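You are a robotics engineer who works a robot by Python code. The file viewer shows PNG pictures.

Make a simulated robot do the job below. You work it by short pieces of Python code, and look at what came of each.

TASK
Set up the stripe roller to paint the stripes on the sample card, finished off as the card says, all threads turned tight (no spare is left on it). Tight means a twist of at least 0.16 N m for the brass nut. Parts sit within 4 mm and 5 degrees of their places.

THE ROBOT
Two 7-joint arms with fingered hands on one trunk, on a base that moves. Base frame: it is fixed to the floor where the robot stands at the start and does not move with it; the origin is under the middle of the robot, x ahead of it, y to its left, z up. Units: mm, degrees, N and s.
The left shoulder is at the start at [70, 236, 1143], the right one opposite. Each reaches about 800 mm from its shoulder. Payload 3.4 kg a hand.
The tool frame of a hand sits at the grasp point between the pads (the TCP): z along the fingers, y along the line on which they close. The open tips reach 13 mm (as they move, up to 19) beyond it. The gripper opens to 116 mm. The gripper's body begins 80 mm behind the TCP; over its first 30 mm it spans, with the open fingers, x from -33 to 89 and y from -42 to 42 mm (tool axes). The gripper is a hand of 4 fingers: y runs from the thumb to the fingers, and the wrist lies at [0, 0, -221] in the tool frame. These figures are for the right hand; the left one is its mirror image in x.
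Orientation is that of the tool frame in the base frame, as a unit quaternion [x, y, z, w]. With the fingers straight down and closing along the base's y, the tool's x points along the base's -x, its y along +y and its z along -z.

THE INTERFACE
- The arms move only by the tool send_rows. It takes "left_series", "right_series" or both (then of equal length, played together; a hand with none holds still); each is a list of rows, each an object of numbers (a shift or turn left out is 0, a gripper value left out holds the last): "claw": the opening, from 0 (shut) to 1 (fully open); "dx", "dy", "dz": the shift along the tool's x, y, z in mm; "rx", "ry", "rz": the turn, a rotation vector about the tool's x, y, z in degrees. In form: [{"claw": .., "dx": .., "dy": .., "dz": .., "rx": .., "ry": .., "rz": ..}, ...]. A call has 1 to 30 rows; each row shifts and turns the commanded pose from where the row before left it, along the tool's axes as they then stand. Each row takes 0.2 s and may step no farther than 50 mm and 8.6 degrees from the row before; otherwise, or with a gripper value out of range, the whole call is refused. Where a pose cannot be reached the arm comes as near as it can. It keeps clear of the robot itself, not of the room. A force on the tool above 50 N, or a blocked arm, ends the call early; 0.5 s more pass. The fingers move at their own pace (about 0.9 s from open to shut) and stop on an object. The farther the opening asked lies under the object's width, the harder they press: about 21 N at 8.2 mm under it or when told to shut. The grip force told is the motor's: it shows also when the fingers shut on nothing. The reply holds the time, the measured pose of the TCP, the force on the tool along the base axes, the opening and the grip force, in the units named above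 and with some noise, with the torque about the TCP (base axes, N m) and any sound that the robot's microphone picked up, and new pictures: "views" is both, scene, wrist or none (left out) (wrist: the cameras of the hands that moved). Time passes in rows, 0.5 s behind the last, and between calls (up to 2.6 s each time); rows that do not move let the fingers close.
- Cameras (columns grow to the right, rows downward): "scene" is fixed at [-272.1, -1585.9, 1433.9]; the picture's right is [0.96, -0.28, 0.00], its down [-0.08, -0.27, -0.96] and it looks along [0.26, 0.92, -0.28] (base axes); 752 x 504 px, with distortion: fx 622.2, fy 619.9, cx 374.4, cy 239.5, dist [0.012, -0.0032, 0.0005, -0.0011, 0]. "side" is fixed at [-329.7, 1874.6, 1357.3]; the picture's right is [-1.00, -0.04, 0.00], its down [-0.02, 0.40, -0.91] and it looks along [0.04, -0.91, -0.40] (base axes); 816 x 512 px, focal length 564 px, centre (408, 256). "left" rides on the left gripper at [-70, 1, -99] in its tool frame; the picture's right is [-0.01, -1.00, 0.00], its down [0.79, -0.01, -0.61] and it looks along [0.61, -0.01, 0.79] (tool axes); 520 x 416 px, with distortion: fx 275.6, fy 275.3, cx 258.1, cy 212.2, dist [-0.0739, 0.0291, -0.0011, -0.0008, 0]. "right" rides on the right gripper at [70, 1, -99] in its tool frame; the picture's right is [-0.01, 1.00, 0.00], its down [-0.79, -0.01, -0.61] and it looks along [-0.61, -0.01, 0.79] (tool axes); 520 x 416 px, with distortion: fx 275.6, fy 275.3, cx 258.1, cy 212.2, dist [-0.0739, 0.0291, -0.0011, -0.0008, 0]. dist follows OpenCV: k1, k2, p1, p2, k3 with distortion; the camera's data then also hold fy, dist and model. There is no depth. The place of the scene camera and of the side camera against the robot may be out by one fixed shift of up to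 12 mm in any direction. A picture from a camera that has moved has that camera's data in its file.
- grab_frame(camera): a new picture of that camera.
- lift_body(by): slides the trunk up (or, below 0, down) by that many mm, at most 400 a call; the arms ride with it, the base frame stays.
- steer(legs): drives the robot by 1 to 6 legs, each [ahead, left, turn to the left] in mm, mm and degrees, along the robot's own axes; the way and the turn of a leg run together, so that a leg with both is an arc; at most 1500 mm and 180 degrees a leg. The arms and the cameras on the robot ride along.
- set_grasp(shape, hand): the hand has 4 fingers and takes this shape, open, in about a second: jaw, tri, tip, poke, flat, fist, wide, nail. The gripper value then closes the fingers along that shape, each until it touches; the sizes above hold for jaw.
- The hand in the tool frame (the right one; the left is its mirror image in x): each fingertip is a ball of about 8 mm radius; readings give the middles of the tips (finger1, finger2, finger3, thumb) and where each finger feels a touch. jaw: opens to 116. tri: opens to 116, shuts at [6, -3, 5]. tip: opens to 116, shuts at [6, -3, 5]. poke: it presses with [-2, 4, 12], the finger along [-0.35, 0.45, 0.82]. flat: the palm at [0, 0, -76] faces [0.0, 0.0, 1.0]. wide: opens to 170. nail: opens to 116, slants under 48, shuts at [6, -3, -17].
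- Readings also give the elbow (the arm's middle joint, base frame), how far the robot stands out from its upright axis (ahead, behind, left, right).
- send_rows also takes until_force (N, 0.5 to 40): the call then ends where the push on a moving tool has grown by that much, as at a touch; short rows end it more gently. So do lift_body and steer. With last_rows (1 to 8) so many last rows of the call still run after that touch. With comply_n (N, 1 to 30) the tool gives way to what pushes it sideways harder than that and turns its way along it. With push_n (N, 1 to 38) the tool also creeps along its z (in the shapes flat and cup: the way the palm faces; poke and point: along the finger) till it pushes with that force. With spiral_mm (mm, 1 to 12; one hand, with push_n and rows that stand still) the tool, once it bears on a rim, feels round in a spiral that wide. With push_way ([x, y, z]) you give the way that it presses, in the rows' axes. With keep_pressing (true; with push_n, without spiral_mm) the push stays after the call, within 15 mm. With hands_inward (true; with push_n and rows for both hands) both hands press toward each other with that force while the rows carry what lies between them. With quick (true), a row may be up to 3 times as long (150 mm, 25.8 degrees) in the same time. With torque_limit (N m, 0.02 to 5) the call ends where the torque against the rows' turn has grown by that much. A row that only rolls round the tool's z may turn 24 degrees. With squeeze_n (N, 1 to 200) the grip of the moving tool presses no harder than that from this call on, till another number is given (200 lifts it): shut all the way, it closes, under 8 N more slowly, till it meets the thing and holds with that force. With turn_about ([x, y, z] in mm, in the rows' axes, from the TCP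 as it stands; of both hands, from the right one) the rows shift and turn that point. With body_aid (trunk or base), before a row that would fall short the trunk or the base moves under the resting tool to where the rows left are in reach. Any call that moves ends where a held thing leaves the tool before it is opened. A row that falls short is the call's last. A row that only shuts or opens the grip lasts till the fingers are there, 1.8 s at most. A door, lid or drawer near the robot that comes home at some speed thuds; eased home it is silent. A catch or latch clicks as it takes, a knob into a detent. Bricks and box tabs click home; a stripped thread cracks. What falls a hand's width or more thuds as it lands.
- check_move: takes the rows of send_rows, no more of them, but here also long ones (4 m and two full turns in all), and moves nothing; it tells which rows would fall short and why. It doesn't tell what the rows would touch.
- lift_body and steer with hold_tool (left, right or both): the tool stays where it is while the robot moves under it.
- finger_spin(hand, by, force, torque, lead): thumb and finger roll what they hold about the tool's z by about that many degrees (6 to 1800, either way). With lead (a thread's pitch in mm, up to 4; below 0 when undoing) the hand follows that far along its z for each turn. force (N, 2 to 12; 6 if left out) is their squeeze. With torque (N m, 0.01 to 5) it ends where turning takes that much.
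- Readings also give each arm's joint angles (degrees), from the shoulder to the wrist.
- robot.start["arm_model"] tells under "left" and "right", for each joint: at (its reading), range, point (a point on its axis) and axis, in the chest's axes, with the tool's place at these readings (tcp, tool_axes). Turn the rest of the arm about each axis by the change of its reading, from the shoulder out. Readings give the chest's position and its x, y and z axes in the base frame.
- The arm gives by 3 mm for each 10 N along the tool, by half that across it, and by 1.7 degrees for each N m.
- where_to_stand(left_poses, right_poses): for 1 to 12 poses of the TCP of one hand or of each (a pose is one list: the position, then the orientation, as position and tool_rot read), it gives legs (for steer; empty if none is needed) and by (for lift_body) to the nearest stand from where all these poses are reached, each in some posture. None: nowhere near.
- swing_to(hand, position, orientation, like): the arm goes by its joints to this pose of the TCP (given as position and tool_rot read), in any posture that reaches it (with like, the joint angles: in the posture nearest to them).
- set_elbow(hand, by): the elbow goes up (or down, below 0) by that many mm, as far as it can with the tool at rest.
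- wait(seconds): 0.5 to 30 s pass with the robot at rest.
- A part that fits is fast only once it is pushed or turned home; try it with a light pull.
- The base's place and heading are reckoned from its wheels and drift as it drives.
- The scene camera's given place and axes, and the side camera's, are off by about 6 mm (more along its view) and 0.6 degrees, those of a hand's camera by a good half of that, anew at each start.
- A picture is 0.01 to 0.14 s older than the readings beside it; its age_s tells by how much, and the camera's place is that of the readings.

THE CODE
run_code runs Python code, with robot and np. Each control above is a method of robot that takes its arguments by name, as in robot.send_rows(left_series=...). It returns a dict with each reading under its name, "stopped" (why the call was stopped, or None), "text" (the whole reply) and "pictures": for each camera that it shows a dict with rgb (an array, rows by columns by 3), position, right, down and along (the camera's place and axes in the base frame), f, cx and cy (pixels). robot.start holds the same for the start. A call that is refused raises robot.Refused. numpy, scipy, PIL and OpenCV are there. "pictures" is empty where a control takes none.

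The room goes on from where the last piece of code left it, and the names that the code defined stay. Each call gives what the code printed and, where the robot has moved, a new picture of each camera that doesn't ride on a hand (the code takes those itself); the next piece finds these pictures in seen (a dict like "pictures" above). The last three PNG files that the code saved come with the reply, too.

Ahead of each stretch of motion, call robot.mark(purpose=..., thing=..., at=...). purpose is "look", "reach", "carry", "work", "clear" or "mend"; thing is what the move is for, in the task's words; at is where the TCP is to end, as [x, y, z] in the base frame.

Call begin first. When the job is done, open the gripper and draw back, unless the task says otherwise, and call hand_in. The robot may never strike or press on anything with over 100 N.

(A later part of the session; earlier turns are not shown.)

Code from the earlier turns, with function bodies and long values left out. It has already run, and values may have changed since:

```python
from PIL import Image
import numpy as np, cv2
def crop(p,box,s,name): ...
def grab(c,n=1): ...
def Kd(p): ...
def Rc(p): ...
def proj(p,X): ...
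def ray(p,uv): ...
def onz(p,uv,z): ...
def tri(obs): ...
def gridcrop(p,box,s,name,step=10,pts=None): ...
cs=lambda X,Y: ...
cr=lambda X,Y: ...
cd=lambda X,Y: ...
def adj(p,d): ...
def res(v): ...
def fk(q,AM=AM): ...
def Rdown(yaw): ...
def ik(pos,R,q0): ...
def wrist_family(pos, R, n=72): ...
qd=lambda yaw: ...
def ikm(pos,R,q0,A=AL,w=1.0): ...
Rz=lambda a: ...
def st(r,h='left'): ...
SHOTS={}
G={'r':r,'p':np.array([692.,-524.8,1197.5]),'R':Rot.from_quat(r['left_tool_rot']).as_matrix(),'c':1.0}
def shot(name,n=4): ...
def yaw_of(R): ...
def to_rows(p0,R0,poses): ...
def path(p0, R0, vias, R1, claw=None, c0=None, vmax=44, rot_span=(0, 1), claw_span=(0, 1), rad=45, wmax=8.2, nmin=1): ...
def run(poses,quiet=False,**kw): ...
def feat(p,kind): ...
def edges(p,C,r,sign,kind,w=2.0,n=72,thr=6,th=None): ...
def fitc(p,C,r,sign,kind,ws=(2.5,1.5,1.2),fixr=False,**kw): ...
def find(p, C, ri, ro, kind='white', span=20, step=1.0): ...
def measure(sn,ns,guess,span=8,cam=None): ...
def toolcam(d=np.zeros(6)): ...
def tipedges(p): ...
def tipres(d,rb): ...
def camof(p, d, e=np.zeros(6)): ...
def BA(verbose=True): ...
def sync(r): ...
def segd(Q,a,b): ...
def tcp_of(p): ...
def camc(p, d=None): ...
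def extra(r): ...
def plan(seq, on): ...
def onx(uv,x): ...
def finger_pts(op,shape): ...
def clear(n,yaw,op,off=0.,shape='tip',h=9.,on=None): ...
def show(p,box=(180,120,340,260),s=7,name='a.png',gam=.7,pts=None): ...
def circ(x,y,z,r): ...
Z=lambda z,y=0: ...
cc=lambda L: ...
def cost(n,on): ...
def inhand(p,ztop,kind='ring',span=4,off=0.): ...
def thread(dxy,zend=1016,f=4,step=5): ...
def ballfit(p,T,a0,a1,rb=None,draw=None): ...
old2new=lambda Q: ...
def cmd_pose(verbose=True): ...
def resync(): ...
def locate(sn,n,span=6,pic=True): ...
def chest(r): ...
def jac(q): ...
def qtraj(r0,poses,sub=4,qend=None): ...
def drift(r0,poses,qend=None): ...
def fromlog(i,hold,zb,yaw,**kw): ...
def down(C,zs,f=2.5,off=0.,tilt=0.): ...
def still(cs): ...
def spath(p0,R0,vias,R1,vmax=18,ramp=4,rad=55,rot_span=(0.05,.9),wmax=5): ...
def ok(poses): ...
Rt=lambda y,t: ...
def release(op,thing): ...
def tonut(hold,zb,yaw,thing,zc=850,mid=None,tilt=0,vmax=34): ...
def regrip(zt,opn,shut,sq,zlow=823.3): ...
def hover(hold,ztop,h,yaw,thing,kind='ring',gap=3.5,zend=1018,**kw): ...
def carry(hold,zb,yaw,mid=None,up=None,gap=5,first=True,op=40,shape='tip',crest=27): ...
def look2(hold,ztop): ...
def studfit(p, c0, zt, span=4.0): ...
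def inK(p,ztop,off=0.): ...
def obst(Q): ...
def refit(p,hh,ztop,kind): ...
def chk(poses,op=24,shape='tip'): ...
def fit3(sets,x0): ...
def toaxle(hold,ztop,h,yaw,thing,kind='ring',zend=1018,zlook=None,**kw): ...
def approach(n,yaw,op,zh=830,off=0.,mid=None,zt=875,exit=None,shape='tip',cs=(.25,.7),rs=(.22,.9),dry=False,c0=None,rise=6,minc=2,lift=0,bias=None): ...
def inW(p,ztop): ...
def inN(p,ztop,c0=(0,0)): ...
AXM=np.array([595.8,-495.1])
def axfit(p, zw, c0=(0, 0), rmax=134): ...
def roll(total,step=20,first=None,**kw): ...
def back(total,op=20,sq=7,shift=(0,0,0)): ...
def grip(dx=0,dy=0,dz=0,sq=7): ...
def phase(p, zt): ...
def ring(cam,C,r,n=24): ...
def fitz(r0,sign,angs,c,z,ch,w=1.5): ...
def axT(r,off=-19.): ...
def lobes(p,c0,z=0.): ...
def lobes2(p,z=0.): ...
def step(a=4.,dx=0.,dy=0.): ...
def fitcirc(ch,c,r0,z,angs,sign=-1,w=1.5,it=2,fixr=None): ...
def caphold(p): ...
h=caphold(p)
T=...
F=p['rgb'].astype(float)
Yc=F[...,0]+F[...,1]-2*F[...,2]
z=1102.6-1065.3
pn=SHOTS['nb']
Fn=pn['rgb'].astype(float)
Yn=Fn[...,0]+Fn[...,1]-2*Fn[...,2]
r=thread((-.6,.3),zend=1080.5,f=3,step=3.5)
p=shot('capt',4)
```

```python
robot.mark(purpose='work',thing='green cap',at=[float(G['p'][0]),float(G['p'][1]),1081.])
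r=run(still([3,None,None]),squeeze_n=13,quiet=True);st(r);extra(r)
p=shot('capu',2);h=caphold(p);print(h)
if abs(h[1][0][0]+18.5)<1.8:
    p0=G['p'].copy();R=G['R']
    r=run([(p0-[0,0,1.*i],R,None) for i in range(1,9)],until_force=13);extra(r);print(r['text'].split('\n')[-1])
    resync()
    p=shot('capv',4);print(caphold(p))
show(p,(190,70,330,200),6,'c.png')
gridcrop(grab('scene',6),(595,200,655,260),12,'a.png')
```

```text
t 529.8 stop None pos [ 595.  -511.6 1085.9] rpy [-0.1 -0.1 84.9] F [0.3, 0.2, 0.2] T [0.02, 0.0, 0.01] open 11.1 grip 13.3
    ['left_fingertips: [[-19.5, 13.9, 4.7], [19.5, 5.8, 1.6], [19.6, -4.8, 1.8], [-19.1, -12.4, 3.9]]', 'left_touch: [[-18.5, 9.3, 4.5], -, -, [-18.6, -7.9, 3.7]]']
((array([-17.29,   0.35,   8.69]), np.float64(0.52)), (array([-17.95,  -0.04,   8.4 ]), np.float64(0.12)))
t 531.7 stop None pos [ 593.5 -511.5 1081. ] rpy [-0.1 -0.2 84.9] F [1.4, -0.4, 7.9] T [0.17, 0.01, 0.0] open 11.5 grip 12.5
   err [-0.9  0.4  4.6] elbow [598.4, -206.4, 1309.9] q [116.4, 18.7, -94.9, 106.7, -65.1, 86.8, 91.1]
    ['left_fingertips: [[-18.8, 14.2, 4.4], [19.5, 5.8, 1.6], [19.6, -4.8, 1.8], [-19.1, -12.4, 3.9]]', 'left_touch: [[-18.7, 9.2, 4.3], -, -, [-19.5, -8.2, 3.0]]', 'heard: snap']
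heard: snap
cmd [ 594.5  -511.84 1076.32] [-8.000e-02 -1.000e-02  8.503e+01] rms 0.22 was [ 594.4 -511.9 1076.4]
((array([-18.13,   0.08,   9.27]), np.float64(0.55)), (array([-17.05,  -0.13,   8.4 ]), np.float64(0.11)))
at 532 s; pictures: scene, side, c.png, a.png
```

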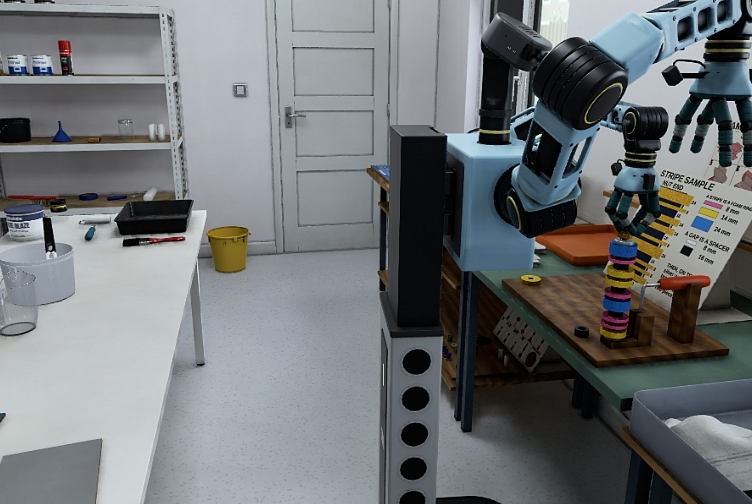

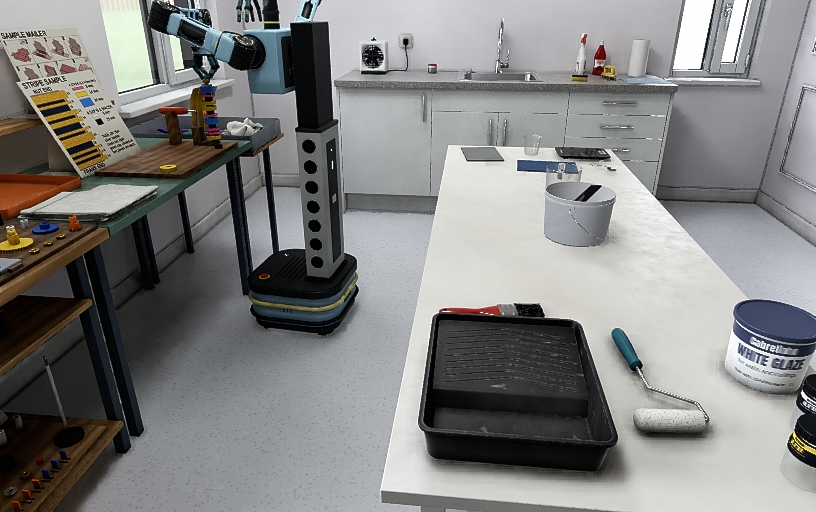

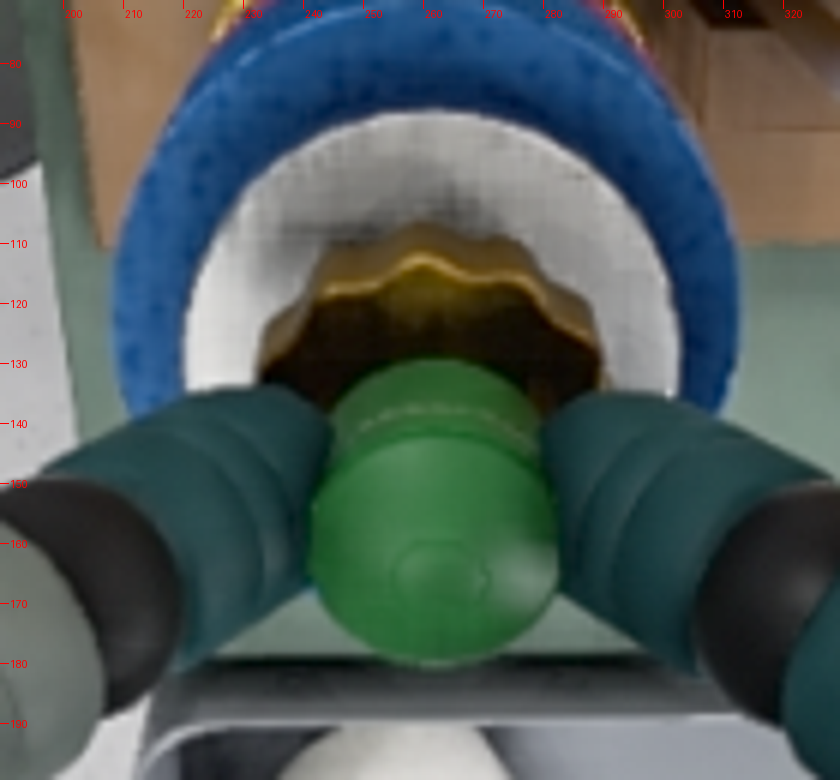

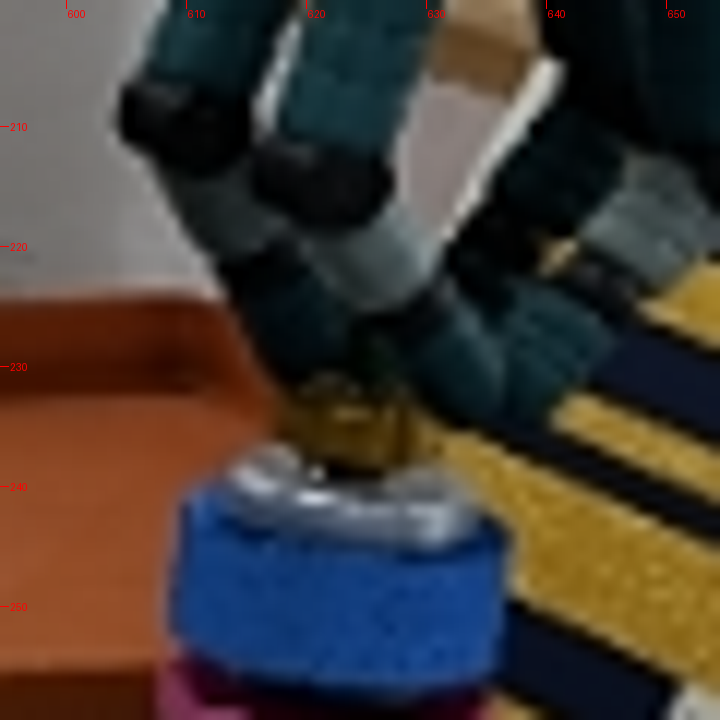

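```python
p0=G['p'].copy();R=G['R']
robot.mark(purpose='work',thing='green cap',at=[float(p0[0]),float(p0[1]),1082.5])
r=run([(p0+[0,0,z],R,None) for z in (2.,4.,5.5,5.5,5.5,5.5)],quiet=True);st(r);extra(r)
z=5.5
while r['left_wrist_force'][2]>-1.5 and z<8.5:
    z+=1.;r=run([(p0+[0,0,z],R,None)]*4,quiet=True);st(r);extra(r)
p=shot('capw',4);print(caphold(p))
show(p,(190,70,330,200),6,'c.png')
gridcrop(grab('scene',6),(595,200,655,260),12,'a.png')
```

```text
t 532.9 stop None pos [ 594.2 -512.7 1083.6] rpy [ 0.   0.  84.9] F [-0.1, 0.0, -0.7] T [0.0, 0.05, -0.02] open 11.6 grip 6.0
    ['left_fingertips: [[-19.4, 14.4, 4.8], [18.2, 6.9, 2.6], [20.1, -6.7, 1.7], [-19.9, -13.7, 3.7]]', 'left_touch: [[-18.1, 9.3, 3.1], -, -, [-19.1, -8.7, 3.1]]']
t 534.1 stop None pos [ 593.7 -512.6 1083.7] rpy [ 0.   0.  84.9] F [0.8, -0.5, -3.7] T [-0.06, -0.02, -0.03] open 10.5 grip 13.1
    ['left_fingertips: [[-19.4, 14.4, 4.8], [20.1, 6.9, 1.6], [18.9, -3.6, 1.8], [-18.5, -12.9, 4.9]]', 'left_touch: [[-17.7, 8.5, 4.1], -, -, [-19.1, -9.3, 5.2]]']
((array([-17.2 ,   0.07,   8.77]), np.float64(0.44)), (array([-17.96,  -0.07,   8.4 ]), np.float64(0.1)))
at 534 s; pictures: scene, side, c.png, a.png
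```

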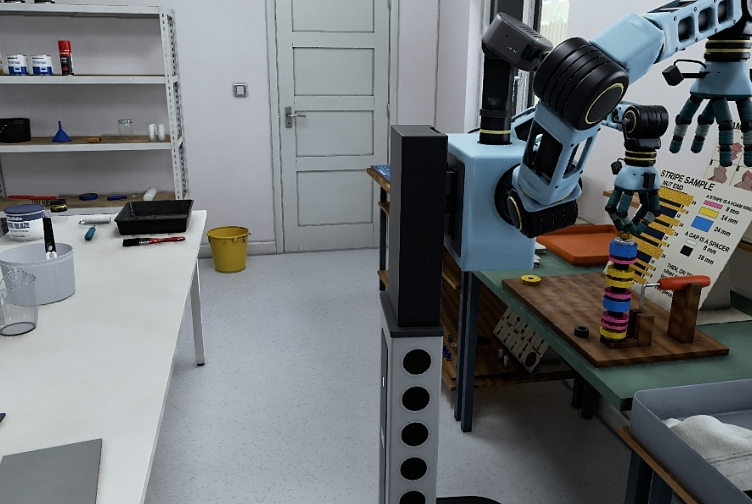

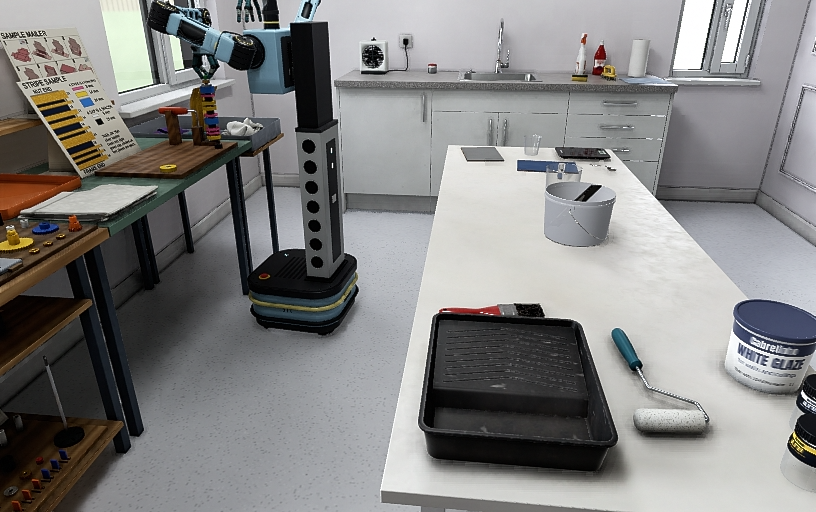

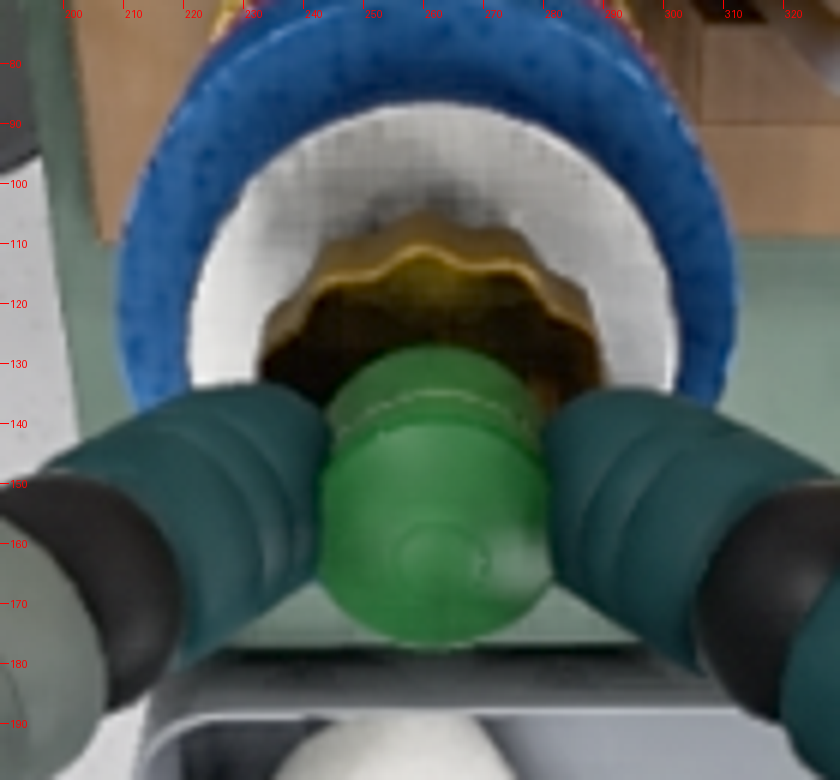

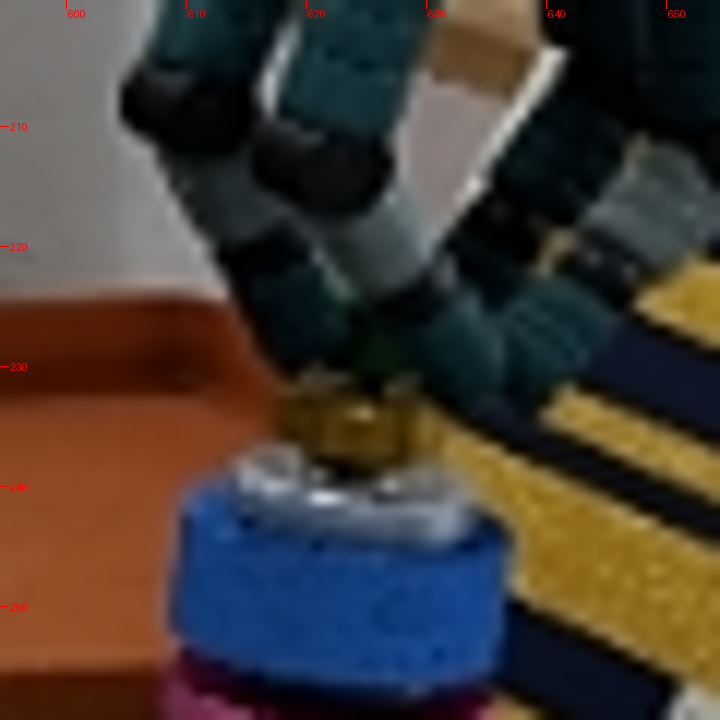

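```python
p0=G['p'].copy();R=G['R'];E=np.array([560.,-370.,1150.])
up=[(p0-[0,0,1],R,34/116),(p0-[0,0,1],R,None),(p0+[0,0,8],R,None)]
po=path(p0+[0,0,8],R,[p0+[0,0,62],E],R,claw=1.,c0=34/116,claw_span=(.25,1),vmax=44,rad=35)
poses=up+po;print(chk(po,60),[q.round().tolist() for q,_,_ in poses]);ok(poses)
robot.mark(purpose='clear',thing='green cap',at=[*map(float,E)])
r=run(poses,squeeze_n=200);extra(r)
p=shot('fin',4);show(p,(150,60,450,360),3,'c.png',gam=.8)
ps=grab('scene',8);show(ps,(560,205,730,370),6,'a.png',gam=.75)
pd=grab('side',8);show(pd,(145,65,245,180),8,'b.png',gam=.8)
```

```text
[(25, 'axle'), (46, 'axle'), (50, 'axle'), (58, 'axle'), (80, 'axle'), (98, 'axle'), (105, 'axle')] [[595.0, -512.0, 1082.0], [595.0, -512.0, 1082.0], [595.0, -512.0, 1091.0], [595.0, -512.0, 1105.0], [593.0, -504.0, 1136.0], [585.0, -471.0, 1146.0], [576.0, -436.0, 1148.0], [568.0, -401.0, 1149.0], [562.0, -378.0, 1150.0], [560.0, -370.0, 1150.0]]
t 536.7 stop None pos [ 559.5 -369.9 1151. ] rpy [-0.1  0.1 84.9] F [0.5, 0.1, 0.0] T [-0.02, 0.0, 0.0] open 114.7 grip 0.0
   err [-0.5  0.1  1. ] elbow [551.1, -72.3, 1306.4] q [123.1, 48.3, -84.5, 127.1, -53.8, 99.7, 88.0]
    ['left_fingertips: [[-18.3, 66.2, 3.9], [19.2, 65.7, 3.7], [19.0, -66.2, 4.4], [-18.8, -66.9, 4.9]]']
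at 537 s; pictures: scene, side, c.png, a.png, b.png
```

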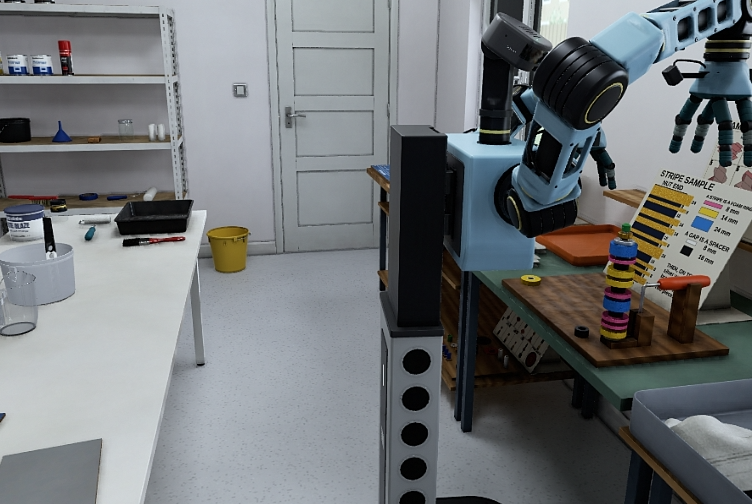

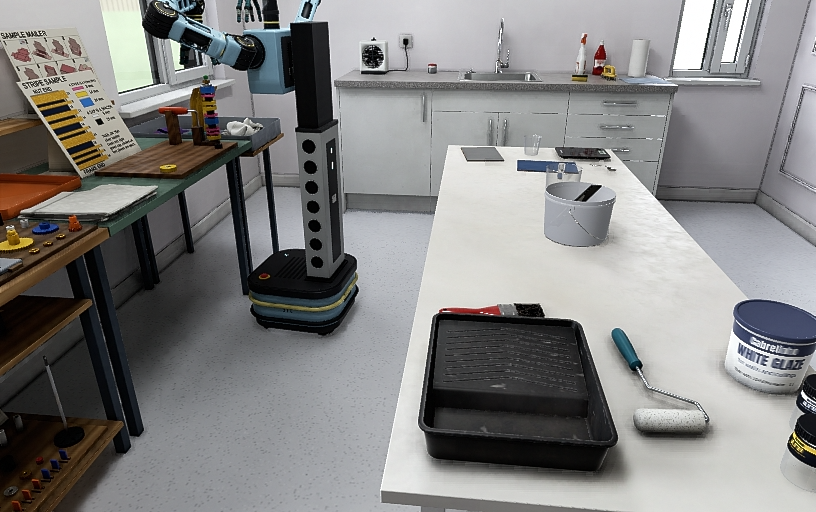

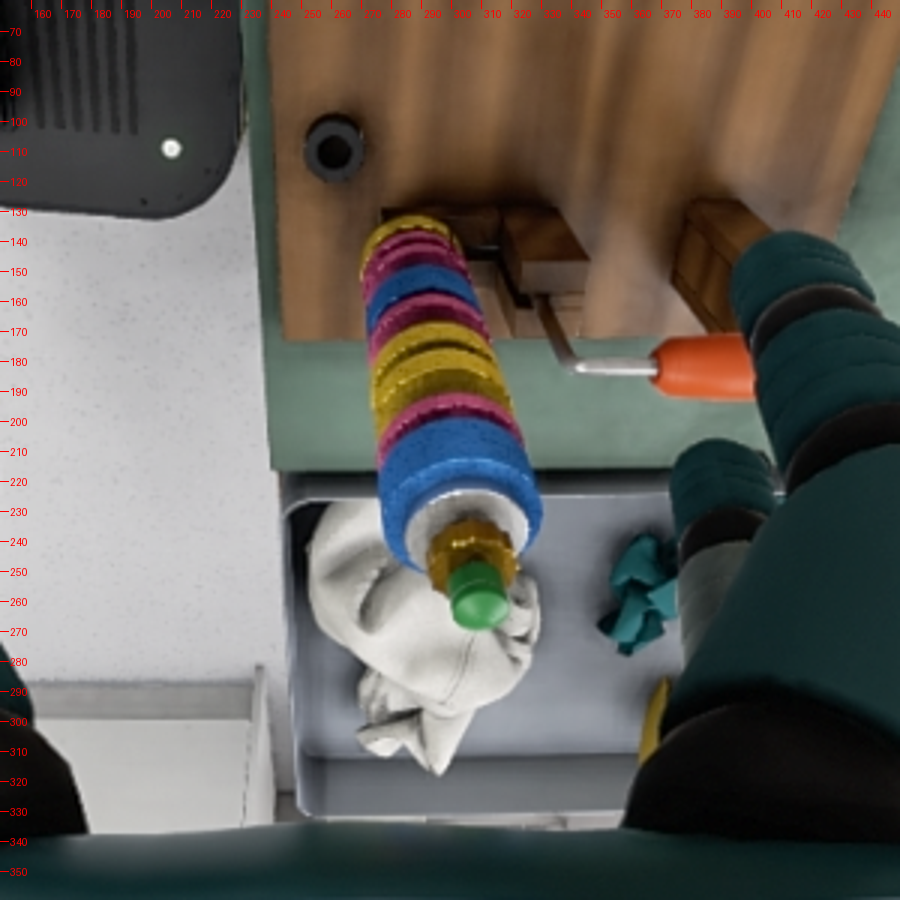

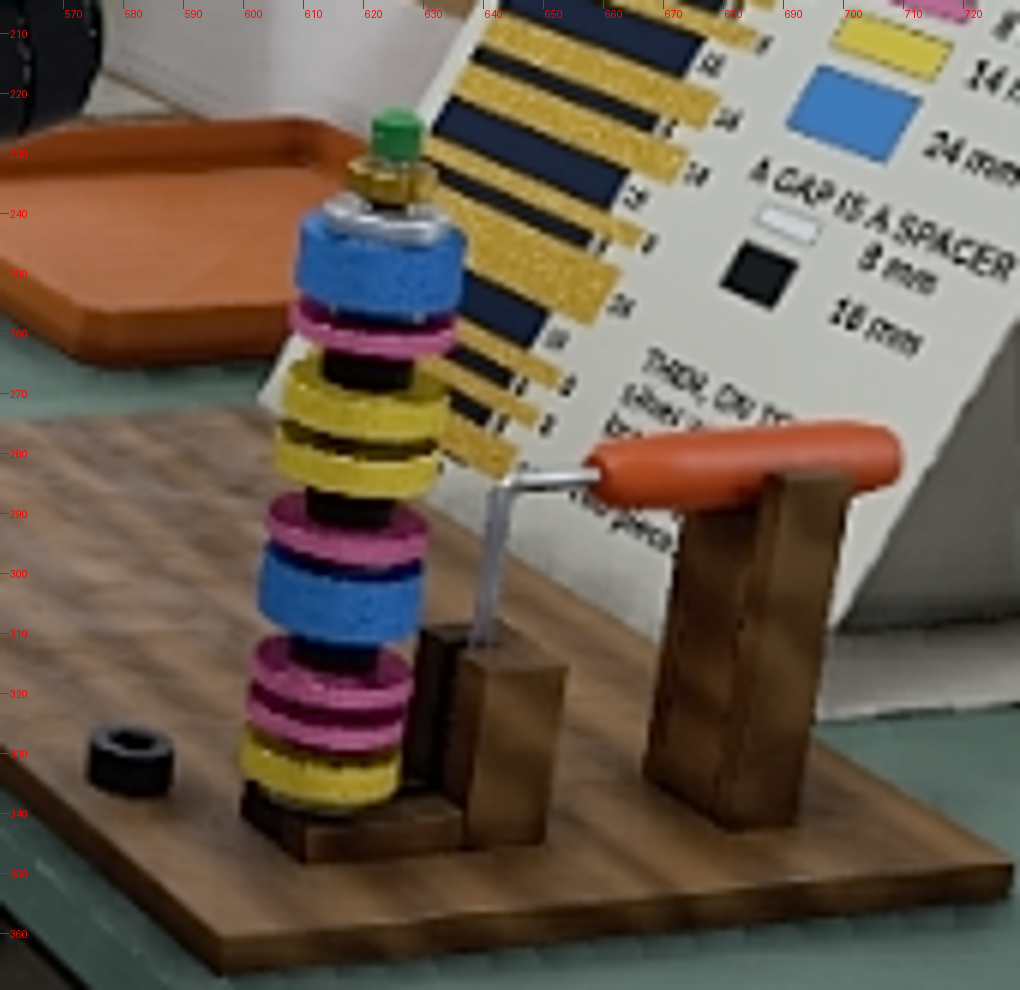

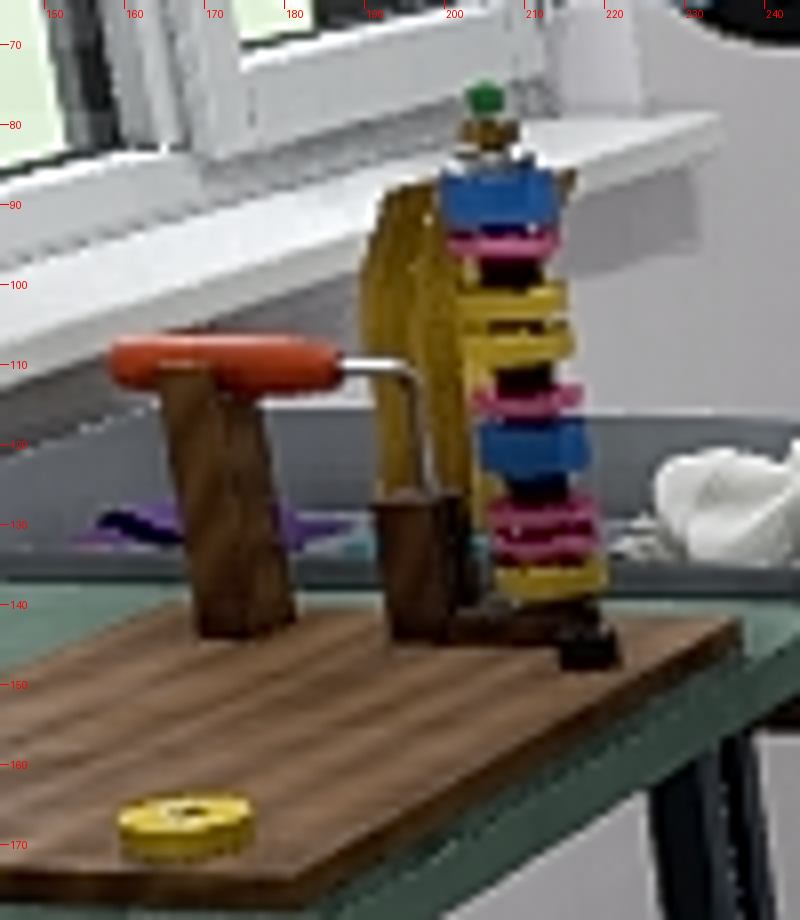

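```python
s0=robot.start['pictures']
def pair(a,b,box,s,name):
    A=Image.fromarray(a['rgb']).crop(box);B=Image.fromarray(b['rgb']).crop(box)
    im=Image.new('RGB',(A.width*2,A.height));im.paste(A,(0,0));im.paste(B,(A.width,0));im=im.resize((im.width*s,im.height*s),Image.BICUBIC)
    im=im.point(lambda v:int((v/255)**.75*255));im.save(name)
pair(s0['scene'],ps,(490,140,752,420),3,'a.png');pair(s0['side'],pd,(0,20,290,280),3,'b.png')
```

```text
at 537 s; pictures: a.png, b.png
```

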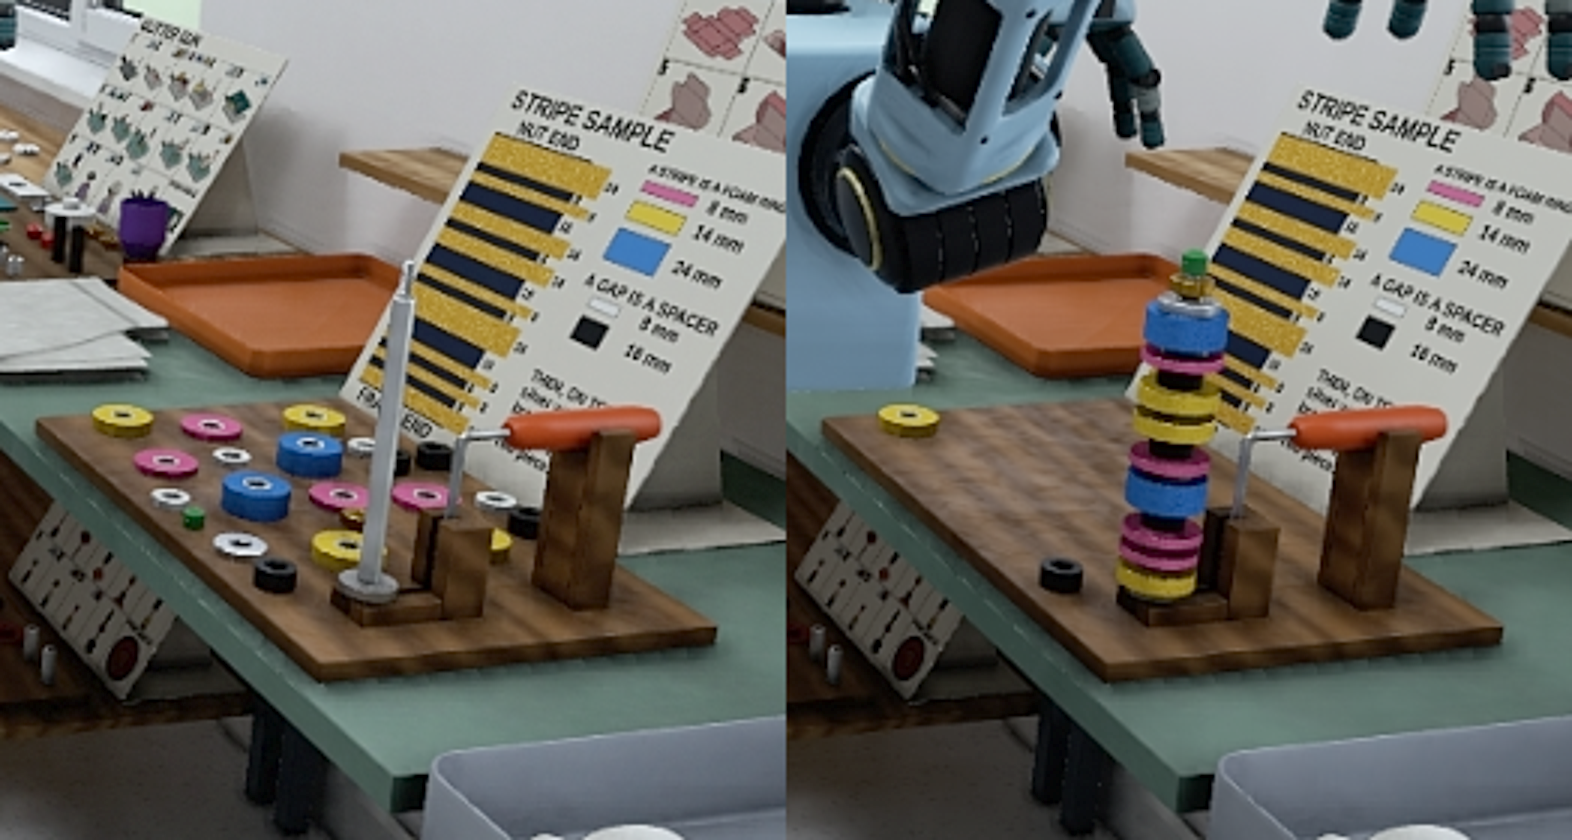

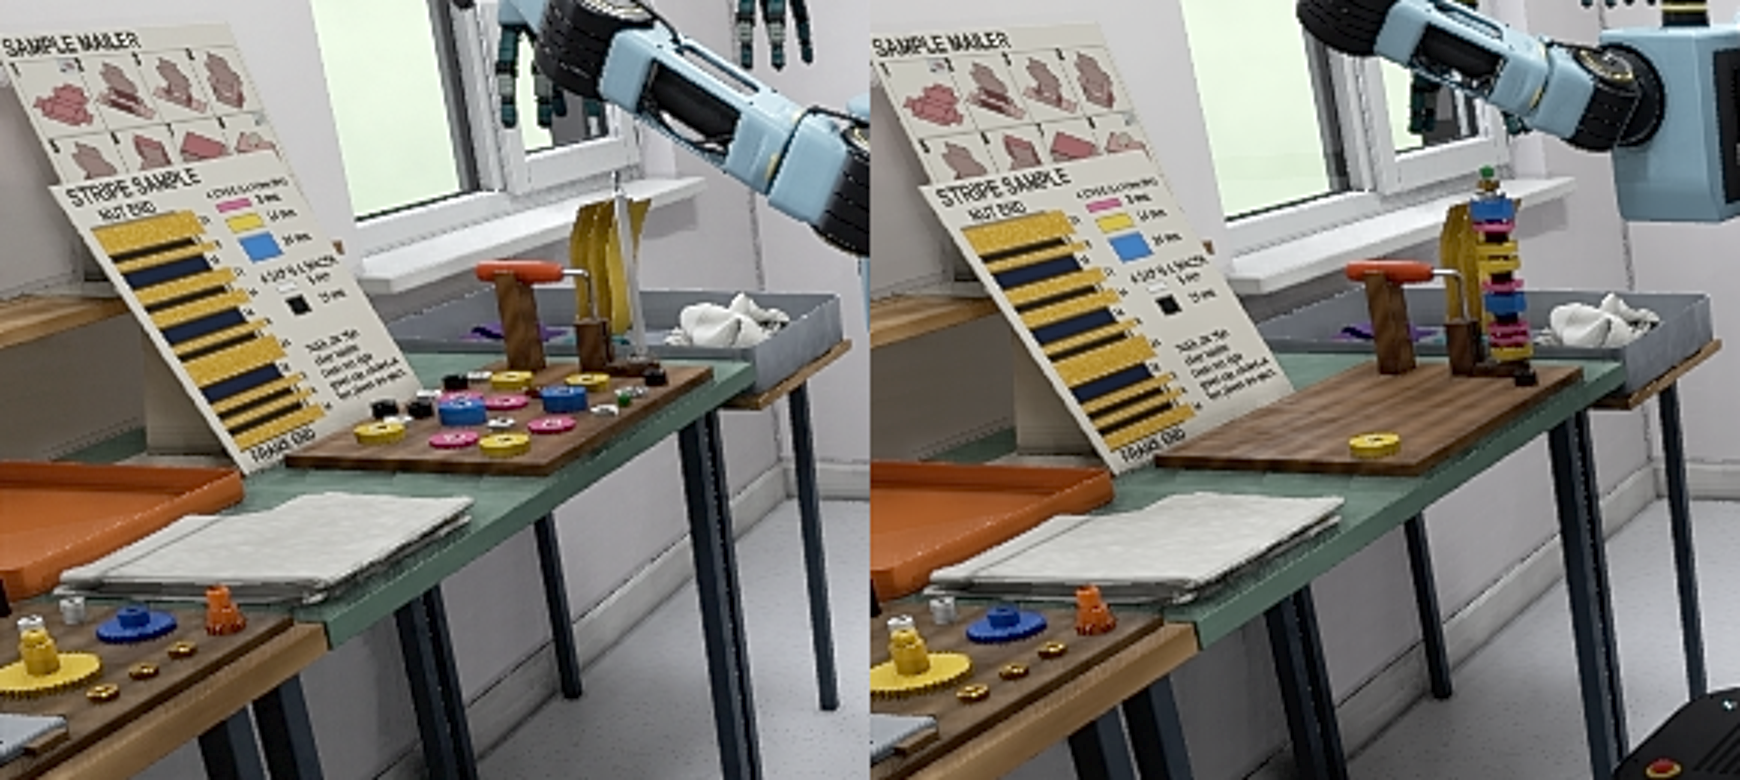

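Request:
hand_in()

```text
Handed in.
```

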